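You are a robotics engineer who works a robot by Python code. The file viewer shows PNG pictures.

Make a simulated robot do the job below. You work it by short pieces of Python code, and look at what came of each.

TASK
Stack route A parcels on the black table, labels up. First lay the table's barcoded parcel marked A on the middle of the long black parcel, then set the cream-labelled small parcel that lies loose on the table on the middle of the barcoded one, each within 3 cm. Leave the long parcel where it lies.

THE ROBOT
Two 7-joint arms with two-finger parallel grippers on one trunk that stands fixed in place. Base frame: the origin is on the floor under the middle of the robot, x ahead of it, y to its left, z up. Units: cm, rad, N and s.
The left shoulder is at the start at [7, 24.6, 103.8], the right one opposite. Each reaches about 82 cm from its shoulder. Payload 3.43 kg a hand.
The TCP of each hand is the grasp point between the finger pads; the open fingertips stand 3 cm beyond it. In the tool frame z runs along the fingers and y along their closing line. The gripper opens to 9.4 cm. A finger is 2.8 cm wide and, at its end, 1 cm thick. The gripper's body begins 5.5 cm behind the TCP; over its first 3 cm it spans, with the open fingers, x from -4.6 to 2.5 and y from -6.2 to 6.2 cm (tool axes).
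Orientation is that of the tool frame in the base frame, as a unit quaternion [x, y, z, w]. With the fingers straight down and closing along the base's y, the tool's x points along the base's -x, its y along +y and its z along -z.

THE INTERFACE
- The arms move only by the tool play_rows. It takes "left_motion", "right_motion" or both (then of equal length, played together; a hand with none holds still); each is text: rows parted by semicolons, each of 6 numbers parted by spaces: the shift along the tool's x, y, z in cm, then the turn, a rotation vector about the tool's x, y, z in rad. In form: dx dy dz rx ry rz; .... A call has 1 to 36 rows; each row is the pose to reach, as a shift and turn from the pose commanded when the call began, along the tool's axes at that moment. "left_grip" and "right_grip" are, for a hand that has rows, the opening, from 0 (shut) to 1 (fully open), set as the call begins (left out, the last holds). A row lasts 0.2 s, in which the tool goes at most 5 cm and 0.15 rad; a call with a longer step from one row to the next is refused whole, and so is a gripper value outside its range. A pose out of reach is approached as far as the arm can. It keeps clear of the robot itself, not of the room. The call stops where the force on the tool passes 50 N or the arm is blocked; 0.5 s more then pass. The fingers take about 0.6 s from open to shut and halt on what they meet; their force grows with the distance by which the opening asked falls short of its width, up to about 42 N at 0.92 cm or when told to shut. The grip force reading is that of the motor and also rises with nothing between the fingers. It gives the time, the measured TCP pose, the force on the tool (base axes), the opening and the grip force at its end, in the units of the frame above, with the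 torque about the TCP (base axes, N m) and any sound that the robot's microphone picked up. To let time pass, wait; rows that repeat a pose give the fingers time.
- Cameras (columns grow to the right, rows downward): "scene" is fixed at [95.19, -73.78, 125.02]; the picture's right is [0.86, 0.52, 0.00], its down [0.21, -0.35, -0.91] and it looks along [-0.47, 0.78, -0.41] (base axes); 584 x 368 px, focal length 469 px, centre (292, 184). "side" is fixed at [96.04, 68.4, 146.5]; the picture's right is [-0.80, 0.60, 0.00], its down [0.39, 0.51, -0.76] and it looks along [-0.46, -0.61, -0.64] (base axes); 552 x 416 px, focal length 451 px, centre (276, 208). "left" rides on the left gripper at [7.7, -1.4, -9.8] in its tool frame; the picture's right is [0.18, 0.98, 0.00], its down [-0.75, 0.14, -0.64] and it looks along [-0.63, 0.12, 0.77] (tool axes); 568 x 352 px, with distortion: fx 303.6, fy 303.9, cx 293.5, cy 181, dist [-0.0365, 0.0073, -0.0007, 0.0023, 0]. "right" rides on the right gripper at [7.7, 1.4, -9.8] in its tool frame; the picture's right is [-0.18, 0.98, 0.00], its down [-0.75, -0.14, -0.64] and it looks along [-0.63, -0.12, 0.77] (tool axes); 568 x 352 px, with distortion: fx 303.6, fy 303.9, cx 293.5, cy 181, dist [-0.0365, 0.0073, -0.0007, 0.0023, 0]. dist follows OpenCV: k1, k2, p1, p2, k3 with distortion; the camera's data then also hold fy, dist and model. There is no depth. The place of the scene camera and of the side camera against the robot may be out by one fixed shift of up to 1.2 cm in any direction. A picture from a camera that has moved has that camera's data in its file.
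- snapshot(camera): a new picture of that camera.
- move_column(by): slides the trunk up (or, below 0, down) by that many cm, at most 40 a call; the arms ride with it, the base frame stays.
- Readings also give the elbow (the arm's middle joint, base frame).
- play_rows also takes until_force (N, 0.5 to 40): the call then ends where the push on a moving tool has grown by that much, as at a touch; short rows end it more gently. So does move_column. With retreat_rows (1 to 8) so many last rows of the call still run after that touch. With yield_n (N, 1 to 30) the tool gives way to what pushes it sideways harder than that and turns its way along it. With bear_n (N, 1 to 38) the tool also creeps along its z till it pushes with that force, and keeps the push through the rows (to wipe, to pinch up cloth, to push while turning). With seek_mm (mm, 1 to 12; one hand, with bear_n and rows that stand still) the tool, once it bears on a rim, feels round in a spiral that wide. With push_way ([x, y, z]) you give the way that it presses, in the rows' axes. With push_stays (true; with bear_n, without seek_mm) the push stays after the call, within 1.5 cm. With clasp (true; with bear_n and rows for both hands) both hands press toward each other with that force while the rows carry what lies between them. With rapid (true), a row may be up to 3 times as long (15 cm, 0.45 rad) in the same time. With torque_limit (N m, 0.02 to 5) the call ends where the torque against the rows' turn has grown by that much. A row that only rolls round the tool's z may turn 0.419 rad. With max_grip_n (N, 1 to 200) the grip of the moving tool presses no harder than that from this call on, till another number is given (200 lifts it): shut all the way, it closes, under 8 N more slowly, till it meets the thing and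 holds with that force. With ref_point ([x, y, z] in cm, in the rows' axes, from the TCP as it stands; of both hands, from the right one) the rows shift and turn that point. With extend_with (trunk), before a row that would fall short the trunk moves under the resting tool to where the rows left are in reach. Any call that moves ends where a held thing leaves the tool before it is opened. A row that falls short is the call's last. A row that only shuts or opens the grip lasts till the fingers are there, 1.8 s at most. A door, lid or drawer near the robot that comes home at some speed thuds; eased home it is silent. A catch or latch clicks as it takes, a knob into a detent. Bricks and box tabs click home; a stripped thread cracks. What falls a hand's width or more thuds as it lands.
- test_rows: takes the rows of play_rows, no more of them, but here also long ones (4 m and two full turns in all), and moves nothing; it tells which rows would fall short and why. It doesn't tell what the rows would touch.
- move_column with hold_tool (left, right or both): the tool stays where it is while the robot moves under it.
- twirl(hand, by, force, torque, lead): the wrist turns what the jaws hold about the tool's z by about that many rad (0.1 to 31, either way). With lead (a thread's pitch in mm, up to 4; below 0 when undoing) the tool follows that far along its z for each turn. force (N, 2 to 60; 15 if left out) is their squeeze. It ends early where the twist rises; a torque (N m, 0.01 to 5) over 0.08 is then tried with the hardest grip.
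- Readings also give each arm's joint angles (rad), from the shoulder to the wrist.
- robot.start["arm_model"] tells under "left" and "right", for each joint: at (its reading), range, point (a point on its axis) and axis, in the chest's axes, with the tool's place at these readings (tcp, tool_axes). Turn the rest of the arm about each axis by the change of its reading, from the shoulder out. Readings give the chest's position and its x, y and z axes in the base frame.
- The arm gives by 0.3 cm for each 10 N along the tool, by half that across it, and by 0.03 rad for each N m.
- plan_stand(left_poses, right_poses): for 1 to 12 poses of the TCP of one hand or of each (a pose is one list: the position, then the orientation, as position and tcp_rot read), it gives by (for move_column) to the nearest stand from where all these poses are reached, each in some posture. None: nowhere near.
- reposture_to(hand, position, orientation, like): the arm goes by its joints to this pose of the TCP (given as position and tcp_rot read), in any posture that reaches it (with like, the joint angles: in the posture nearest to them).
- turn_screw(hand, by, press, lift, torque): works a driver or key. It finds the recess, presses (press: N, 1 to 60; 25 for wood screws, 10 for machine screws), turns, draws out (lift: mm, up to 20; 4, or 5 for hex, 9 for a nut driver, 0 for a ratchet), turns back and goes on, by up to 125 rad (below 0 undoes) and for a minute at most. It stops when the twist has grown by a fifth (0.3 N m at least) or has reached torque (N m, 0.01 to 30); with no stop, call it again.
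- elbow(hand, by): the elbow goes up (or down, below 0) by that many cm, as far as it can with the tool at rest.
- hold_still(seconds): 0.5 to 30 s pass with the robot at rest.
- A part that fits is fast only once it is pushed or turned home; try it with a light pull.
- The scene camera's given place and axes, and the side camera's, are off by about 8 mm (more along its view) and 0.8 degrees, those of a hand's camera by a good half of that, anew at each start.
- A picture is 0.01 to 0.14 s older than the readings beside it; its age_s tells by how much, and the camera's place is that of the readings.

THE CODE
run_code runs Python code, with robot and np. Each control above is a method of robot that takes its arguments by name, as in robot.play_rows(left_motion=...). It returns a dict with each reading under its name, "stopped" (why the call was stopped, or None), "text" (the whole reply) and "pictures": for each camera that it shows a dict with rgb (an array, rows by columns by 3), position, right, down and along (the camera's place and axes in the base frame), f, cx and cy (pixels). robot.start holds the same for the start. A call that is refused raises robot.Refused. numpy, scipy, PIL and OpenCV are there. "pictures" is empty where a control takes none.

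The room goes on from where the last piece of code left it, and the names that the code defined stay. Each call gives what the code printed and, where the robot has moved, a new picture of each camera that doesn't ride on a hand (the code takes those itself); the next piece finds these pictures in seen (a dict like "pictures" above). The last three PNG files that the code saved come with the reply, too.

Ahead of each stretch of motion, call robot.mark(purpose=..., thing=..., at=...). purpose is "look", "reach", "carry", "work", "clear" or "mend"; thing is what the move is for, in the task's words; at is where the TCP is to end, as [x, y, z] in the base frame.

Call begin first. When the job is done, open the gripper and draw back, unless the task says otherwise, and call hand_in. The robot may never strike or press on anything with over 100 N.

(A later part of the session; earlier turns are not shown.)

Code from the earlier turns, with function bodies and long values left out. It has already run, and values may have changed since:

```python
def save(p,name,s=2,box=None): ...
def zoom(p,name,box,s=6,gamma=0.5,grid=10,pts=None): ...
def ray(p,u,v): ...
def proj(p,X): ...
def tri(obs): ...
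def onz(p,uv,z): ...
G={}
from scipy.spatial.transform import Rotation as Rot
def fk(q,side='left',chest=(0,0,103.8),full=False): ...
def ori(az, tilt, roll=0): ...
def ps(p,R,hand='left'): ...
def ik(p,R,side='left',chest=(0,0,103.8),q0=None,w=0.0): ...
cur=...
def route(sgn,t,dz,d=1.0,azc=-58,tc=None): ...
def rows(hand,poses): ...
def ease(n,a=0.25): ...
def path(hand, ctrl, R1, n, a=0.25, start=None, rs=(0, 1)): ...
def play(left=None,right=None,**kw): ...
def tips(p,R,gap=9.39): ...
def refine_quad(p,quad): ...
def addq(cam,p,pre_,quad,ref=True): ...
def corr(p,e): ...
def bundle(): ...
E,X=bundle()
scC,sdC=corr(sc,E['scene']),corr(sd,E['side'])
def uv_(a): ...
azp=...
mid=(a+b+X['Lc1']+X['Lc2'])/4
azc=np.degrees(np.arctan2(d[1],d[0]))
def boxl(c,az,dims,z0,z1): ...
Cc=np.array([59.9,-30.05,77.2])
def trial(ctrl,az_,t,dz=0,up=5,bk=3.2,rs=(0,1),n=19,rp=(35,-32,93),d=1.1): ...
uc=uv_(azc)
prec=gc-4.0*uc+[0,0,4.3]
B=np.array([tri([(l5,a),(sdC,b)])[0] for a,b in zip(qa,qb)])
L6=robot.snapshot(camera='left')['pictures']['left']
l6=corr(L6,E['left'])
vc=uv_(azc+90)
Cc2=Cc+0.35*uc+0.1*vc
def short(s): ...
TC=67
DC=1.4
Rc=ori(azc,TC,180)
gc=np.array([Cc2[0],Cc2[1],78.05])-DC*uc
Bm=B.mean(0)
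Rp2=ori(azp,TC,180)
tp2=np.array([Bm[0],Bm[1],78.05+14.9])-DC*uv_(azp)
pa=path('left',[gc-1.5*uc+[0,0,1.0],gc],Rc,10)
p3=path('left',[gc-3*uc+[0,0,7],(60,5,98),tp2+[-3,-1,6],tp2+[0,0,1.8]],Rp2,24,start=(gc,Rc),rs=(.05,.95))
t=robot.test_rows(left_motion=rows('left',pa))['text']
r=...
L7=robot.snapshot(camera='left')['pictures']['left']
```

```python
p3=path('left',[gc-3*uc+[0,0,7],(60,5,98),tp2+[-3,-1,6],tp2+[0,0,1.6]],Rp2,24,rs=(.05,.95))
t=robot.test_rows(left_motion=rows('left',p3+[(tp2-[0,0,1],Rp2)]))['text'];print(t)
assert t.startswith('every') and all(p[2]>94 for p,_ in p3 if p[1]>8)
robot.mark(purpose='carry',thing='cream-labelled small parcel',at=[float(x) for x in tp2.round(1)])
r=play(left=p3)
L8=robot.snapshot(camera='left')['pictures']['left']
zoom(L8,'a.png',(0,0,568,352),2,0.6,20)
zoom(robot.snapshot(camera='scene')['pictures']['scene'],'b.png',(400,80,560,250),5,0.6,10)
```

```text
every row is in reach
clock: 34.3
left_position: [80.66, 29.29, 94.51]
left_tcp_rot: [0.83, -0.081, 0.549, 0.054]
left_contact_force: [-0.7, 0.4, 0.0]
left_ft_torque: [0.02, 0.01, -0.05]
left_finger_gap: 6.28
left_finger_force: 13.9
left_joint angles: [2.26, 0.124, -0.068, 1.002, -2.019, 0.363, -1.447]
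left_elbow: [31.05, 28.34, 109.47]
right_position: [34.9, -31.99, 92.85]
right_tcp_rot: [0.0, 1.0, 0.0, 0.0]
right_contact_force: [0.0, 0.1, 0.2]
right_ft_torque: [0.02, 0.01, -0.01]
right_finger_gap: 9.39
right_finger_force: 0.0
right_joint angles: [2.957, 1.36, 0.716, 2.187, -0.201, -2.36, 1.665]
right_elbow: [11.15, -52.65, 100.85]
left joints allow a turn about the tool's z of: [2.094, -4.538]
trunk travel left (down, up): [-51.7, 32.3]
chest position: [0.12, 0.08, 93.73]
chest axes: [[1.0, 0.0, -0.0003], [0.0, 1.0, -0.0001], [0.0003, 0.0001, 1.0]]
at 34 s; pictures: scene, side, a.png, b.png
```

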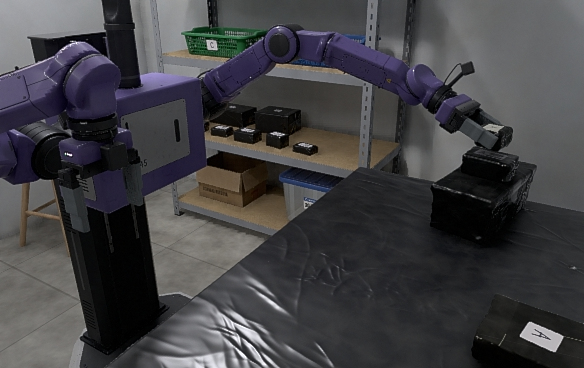

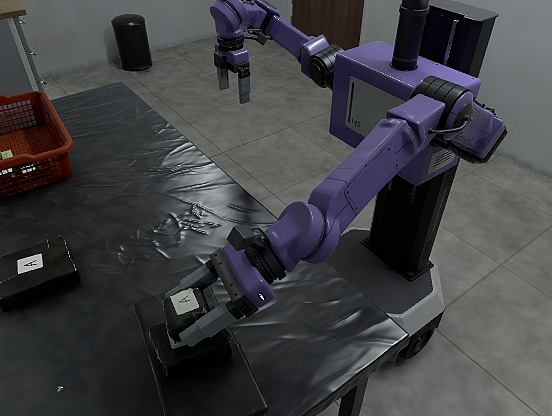

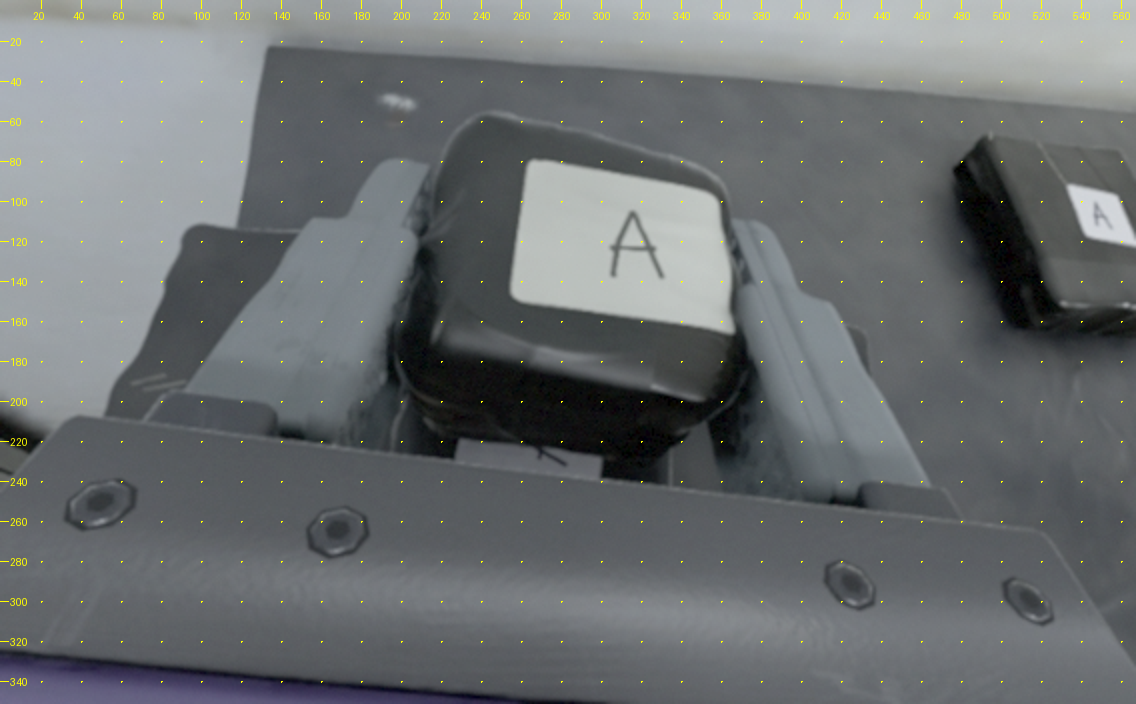

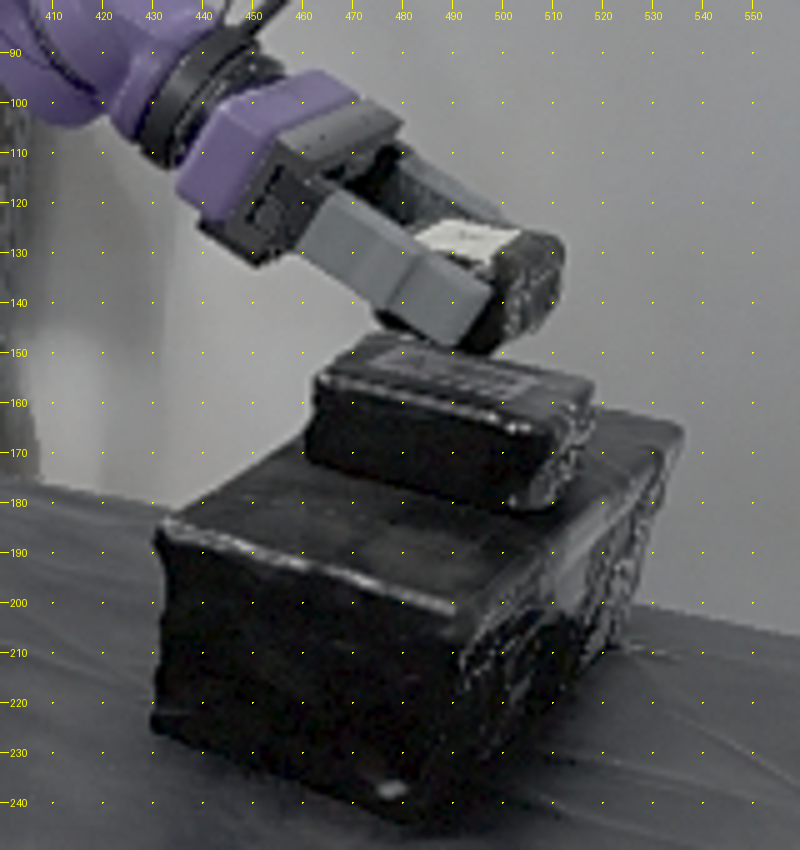

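```python
robot.mark(purpose='carry',thing='cream-labelled small parcel',at=[float(x) for x in tp2.round(1)])
dn=[(np.array([tp2[0],tp2[1],z]),Rp2) for z in (94.15,93.8,93.5,93.3,93.1,92.95,92.8,92.65,92.5,92.35,92.2,92.05,91.9)]
r=play(left=dn,until_force=3.0)
zoom(robot.snapshot(camera='scene')['pictures']['scene'],'b.png',(400,80,560,250),5,0.6,10)
```

```text
clock: 36.9
left_position: [80.62, 29.37, 92.77]
left_tcp_rot: [0.83, -0.081, 0.549, 0.054]
left_contact_force: [-0.8, -0.9, 0.2]
left_ft_torque: [0.03, -0.02, 0.01]
left_finger_gap: 6.28
left_finger_force: 13.7
left_joint angles: [2.241, 0.162, -0.007, 1.019, -1.977, 0.316, -1.532]
left_elbow: [31.19, 29.33, 109.2]
right_position: [34.88, -32.0, 92.85]
right_tcp_rot: [0.0, 1.0, 0.0, 0.0]
right_contact_force: [-0.9, -0.5, 0.6]
right_ft_torque: [-0.01, 0.0, -0.01]
right_finger_gap: 9.39
right_finger_force: 0.1
right_joint angles: [2.955, 1.36, 0.716, 2.187, -0.199, -2.36, 1.665]
right_elbow: [11.15, -52.65, 100.85]
left joints allow a turn about the tool's z of: [2.094, -4.538]
trunk travel left (down, up): [-51.7, 32.3]
chest position: [0.09, 0.06, 93.72]
chest axes: [[1.0, 0.0, 0.0], [0.0, 1.0, 0.0001], [0.0, -0.0001, 1.0]]
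stopped in row 11 (left hand): the force on the tool changed by as much as was asked; the commanded pose now lies on the row's line, as far along as the tool got
at 37 s; pictures: scene, side, b.png
```

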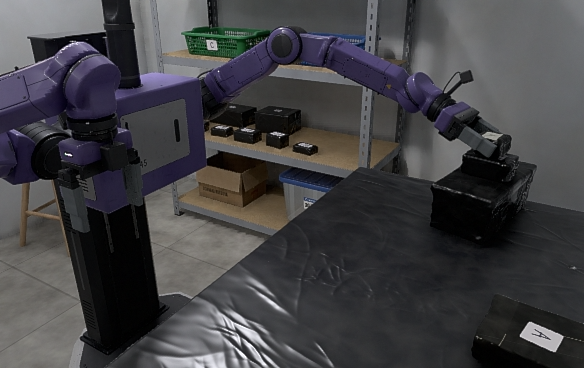

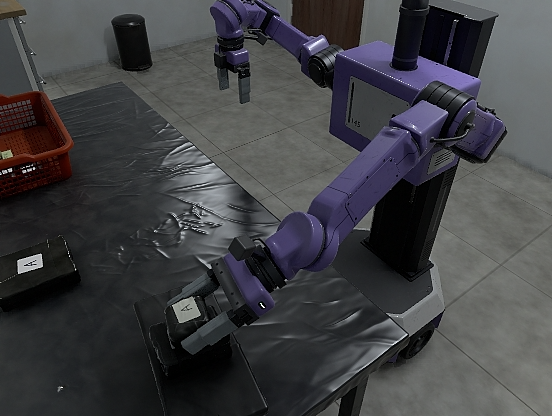

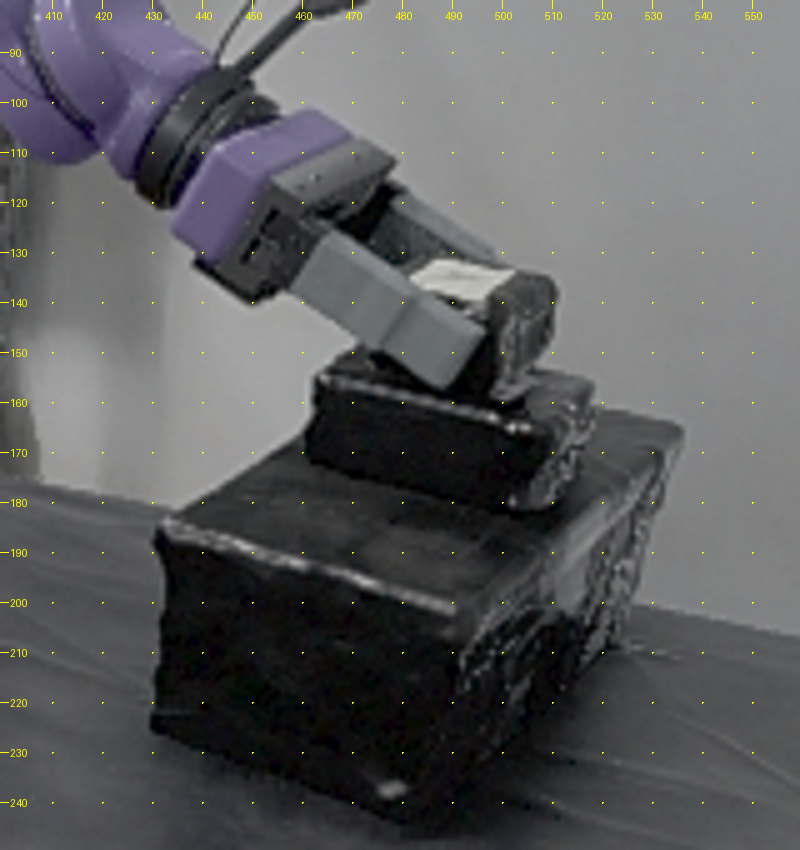

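```python
end=cur['left'][0]-14*uv_(azp)+[0,0,10]
pa=path('left',[end],Rp2,9)
assert robot.test_rows(left_motion=rows('left',pa))['text'].startswith('every')
robot.mark(purpose='clear',thing='cream-labelled small parcel',at=[float(x) for x in end.round(1)])
r=play(left=[cur['left']],left_grip=1)
assert r['left_finger_gap']>8.5
r=play(left=pa)
L9=robot.snapshot(camera='left')['pictures']['left'];s9=robot.snapshot(camera='scene')['pictures']['scene'];d9=robot.snapshot(camera='side')['pictures']['side']
zoom(L9,'a.png',(100,0,460,240),3,0.6,20)
zoom(s9,'b.png',(410,110,560,255),6,0.6,10)
zoom(d9,'c.png',(120,260,290,416),6,0.6,10)
```

```text
clock: 37.5
left_position: [80.63, 29.36, 92.74]
left_tcp_rot: [0.83, -0.081, 0.549, 0.054]
left_contact_force: [0.0, 0.4, -0.8]
left_mean force: [-0.19, -0.03, -0.15]
left_ft_torque: [-0.01, 0.0, 0.01]
left_finger_gap: 9.4
left_finger_force: 0.0
left_joint angles: [2.239, 0.162, -0.007, 1.019, -1.977, 0.316, -1.532]
left_elbow: [31.37, 29.46, 109.16]
right_position: [34.89, -32.0, 92.86]
right_tcp_rot: [0.0, 1.0, 0.0, 0.0]
right_contact_force: [-0.3, 0.0, 0.3]
right_mean force: [0.08, -0.15, -0.26]
right_ft_torque: [-0.01, -0.03, 0.01]
right_finger_gap: 9.39
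right_finger_force: 0.1
right_joint angles: [2.957, 1.36, 0.716, 2.187, -0.201, -2.36, 1.665]
right_elbow: [11.15, -52.65, 100.85]
left joints allow a turn about the tool's z of: [2.094, -4.538]
trunk travel left (down, up): [-51.7, 32.3]
chest position: [0.1, 0.06, 93.73]
chest axes: [[1.0, 0.0, -0.0001], [0.0, 1.0, 0.0001], [0.0001, -0.0001, 1.0]]
clock: 39.7
left_position: [66.88, 32.15, 102.68]
left_tcp_rot: [0.83, -0.081, 0.549, 0.054]
left_contact_force: [-0.3, 0.1, 0.2]
left_ft_torque: [0.01, 0.02, 0.01]
left_finger_gap: 9.4
left_finger_force: 0.0
left_joint angles: [2.855, 0.232, -0.112, 1.641, -1.991, 0.312, -1.623]
left_elbow: [17.67, 31.53, 119.81]
right_position: [34.88, -32.0, 92.85]
right_tcp_rot: [0.0, 1.0, 0.0, 0.0]
right_contact_force: [0.2, -1.1, -0.1]
right_ft_torque: [-0.01, -0.02, -0.01]
right_finger_gap: 9.39
right_finger_force: 0.2
right_joint angles: [2.955, 1.36, 0.716, 2.187, -0.199, -2.36, 1.665]
right_elbow: [11.15, -52.65, 100.85]
left joints allow a turn about the tool's z of: [2.094, -4.712]
trunk travel left (down, up): [-51.7, 32.3]
chest position: [0.09, 0.06, 93.73]
chest axes: [[1.0, 0.0, 0.0], [0.0, 1.0, 0.0001], [0.0, -0.0001, 1.0]]
at 40 s; pictures: scene, side, a.png, b.png, c.png
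```

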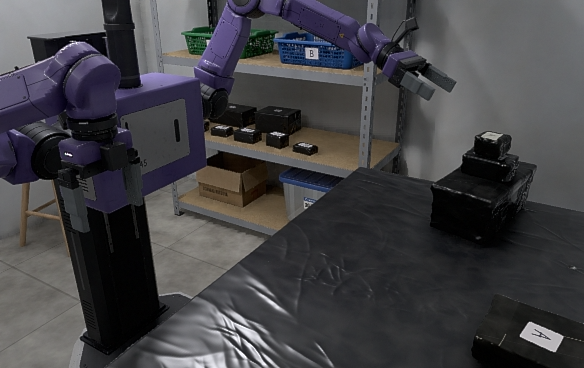

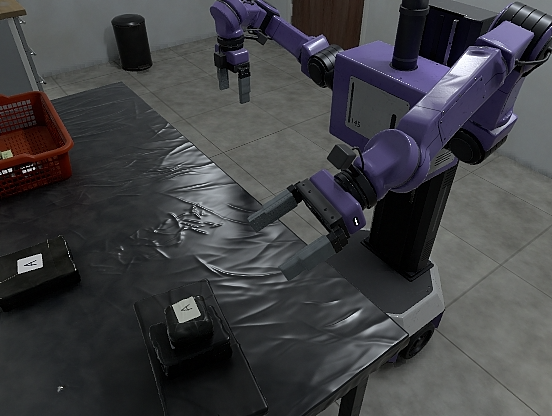

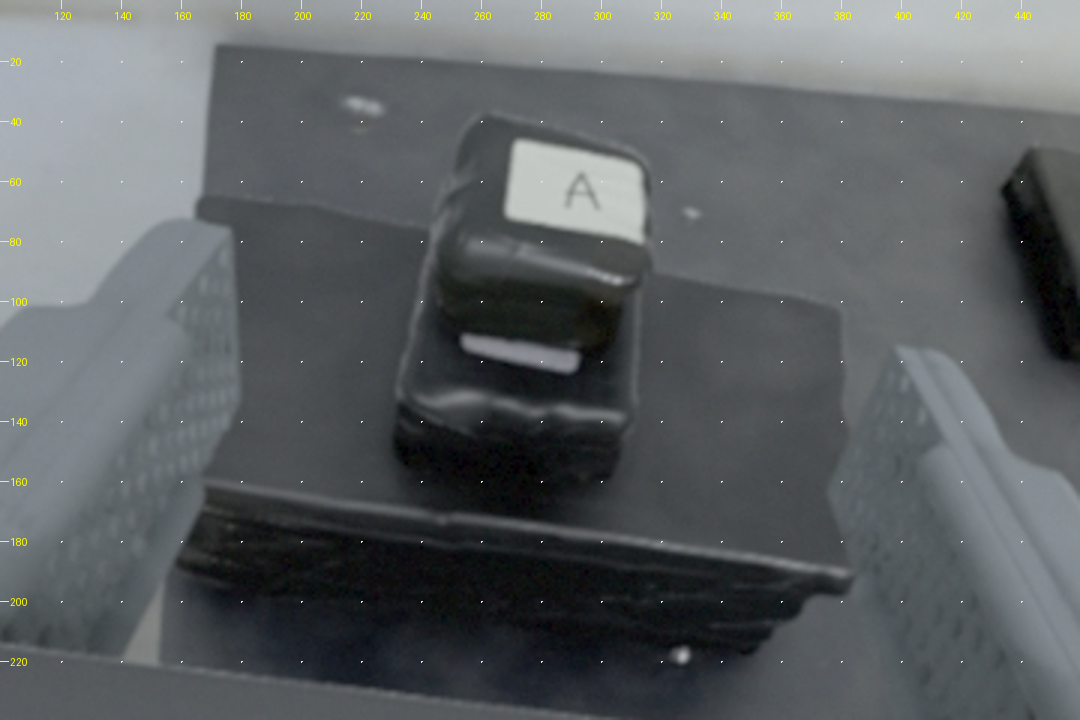

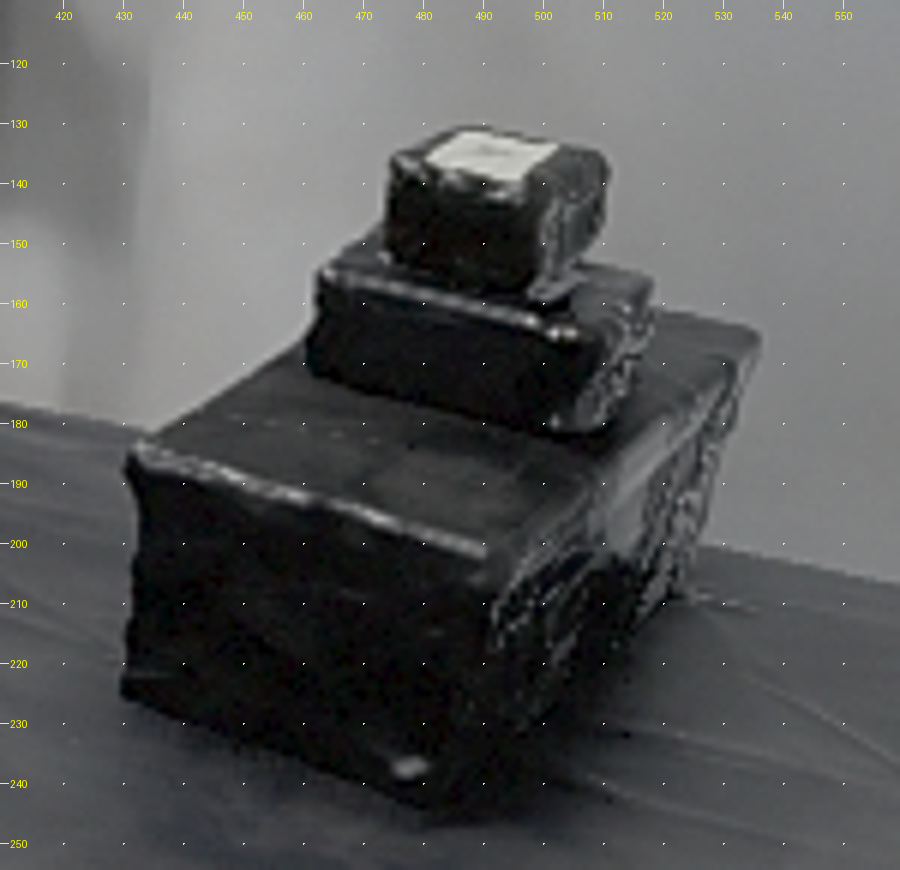

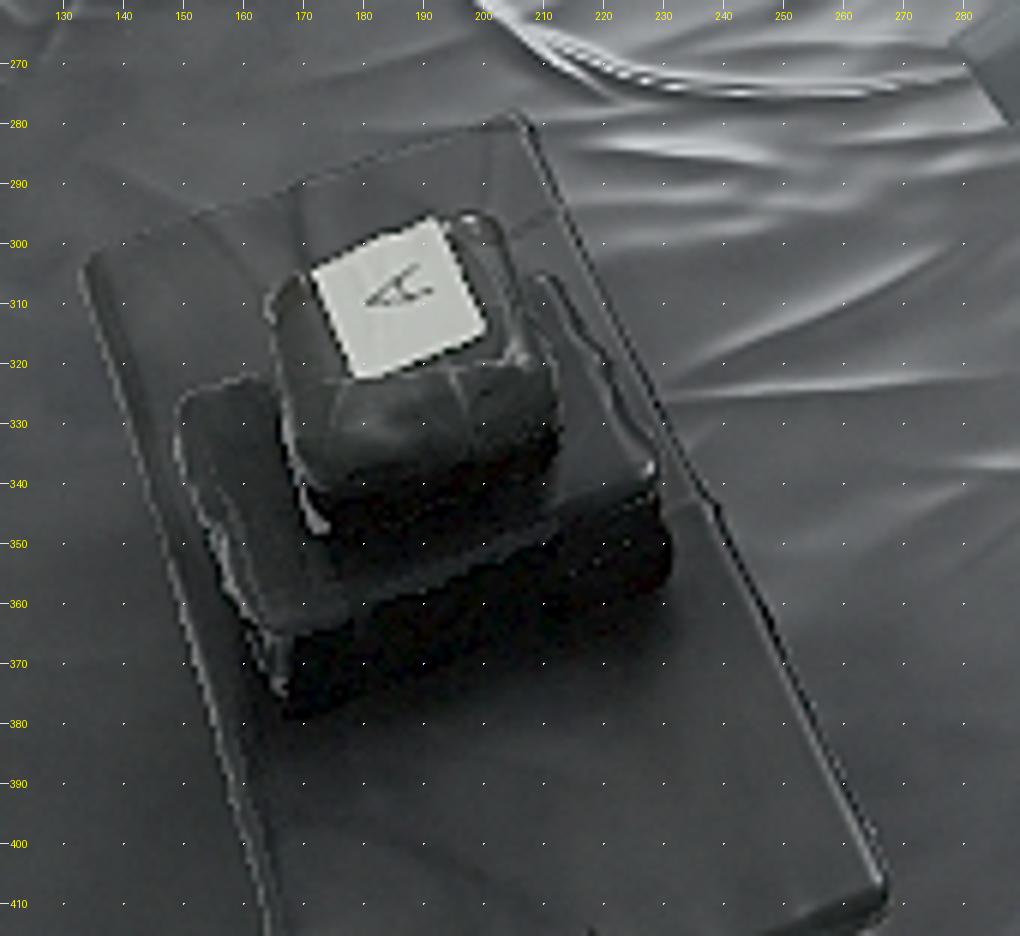

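```python
l9=corr(L9,E['left'])
Cn=np.array([tri([(l9,a),(sdC,b),(scC,c)])[0] for a,b,c in [((314,80.5),(192,295.3),(480,137)),((267,72),(201,314.5),(487,131.5)),((270.5,45),(179,323),(503,133.5)),((314,54),(171,304.5),(495.5,139.5))]])
off=Cc2-np.mean([X['c%d'%i] for i in range(1,5)],0);off[2]=0
cn=Cn.mean(0)+Rot.from_euler('z',azp-azc,degrees=True).apply(off)
print(Cn,'cream middle',cn.round(2),'off barcoded',np.linalg.norm((cn-Bm)[:2]).round(2))
print('barcoded off long',np.linalg.norm((Bm-mid)[:2]).round(2),'label corners now',onz(l9,(292,124.5),89.8),onz(l9,(252,116.5),89.8),B[:2])
print('long corners now',onz(sdC,(207,278),85),onz(sdC,(267.5,407),84.9),X['Lc1'].round(2),X['Lc2'].round(2))
```

```text
[[79.78 26.64 93.94]
 [80.43 30.61 94.13]
 [83.61 30.11 94.29]
 [82.93 26.23 93.99]] cream middle [82.25 29.08 94.09] off barcoded 0.27
barcoded off long 0.05 label corners now [78.37 28.19 89.8 ] [79.27 31.9  89.8 ] [[78.49 28.06 89.77]
 [79.41 31.63 89.82]]
long corners now [72.98 17.59 85.  ] [78.17 43.01 84.9 ] [73.  17.6 85. ] [78.14 43.02 84.89]
at 40 s; pictures: none, as the robot has not moved
```

Request:
hand_in()

```text
Handed in.
```

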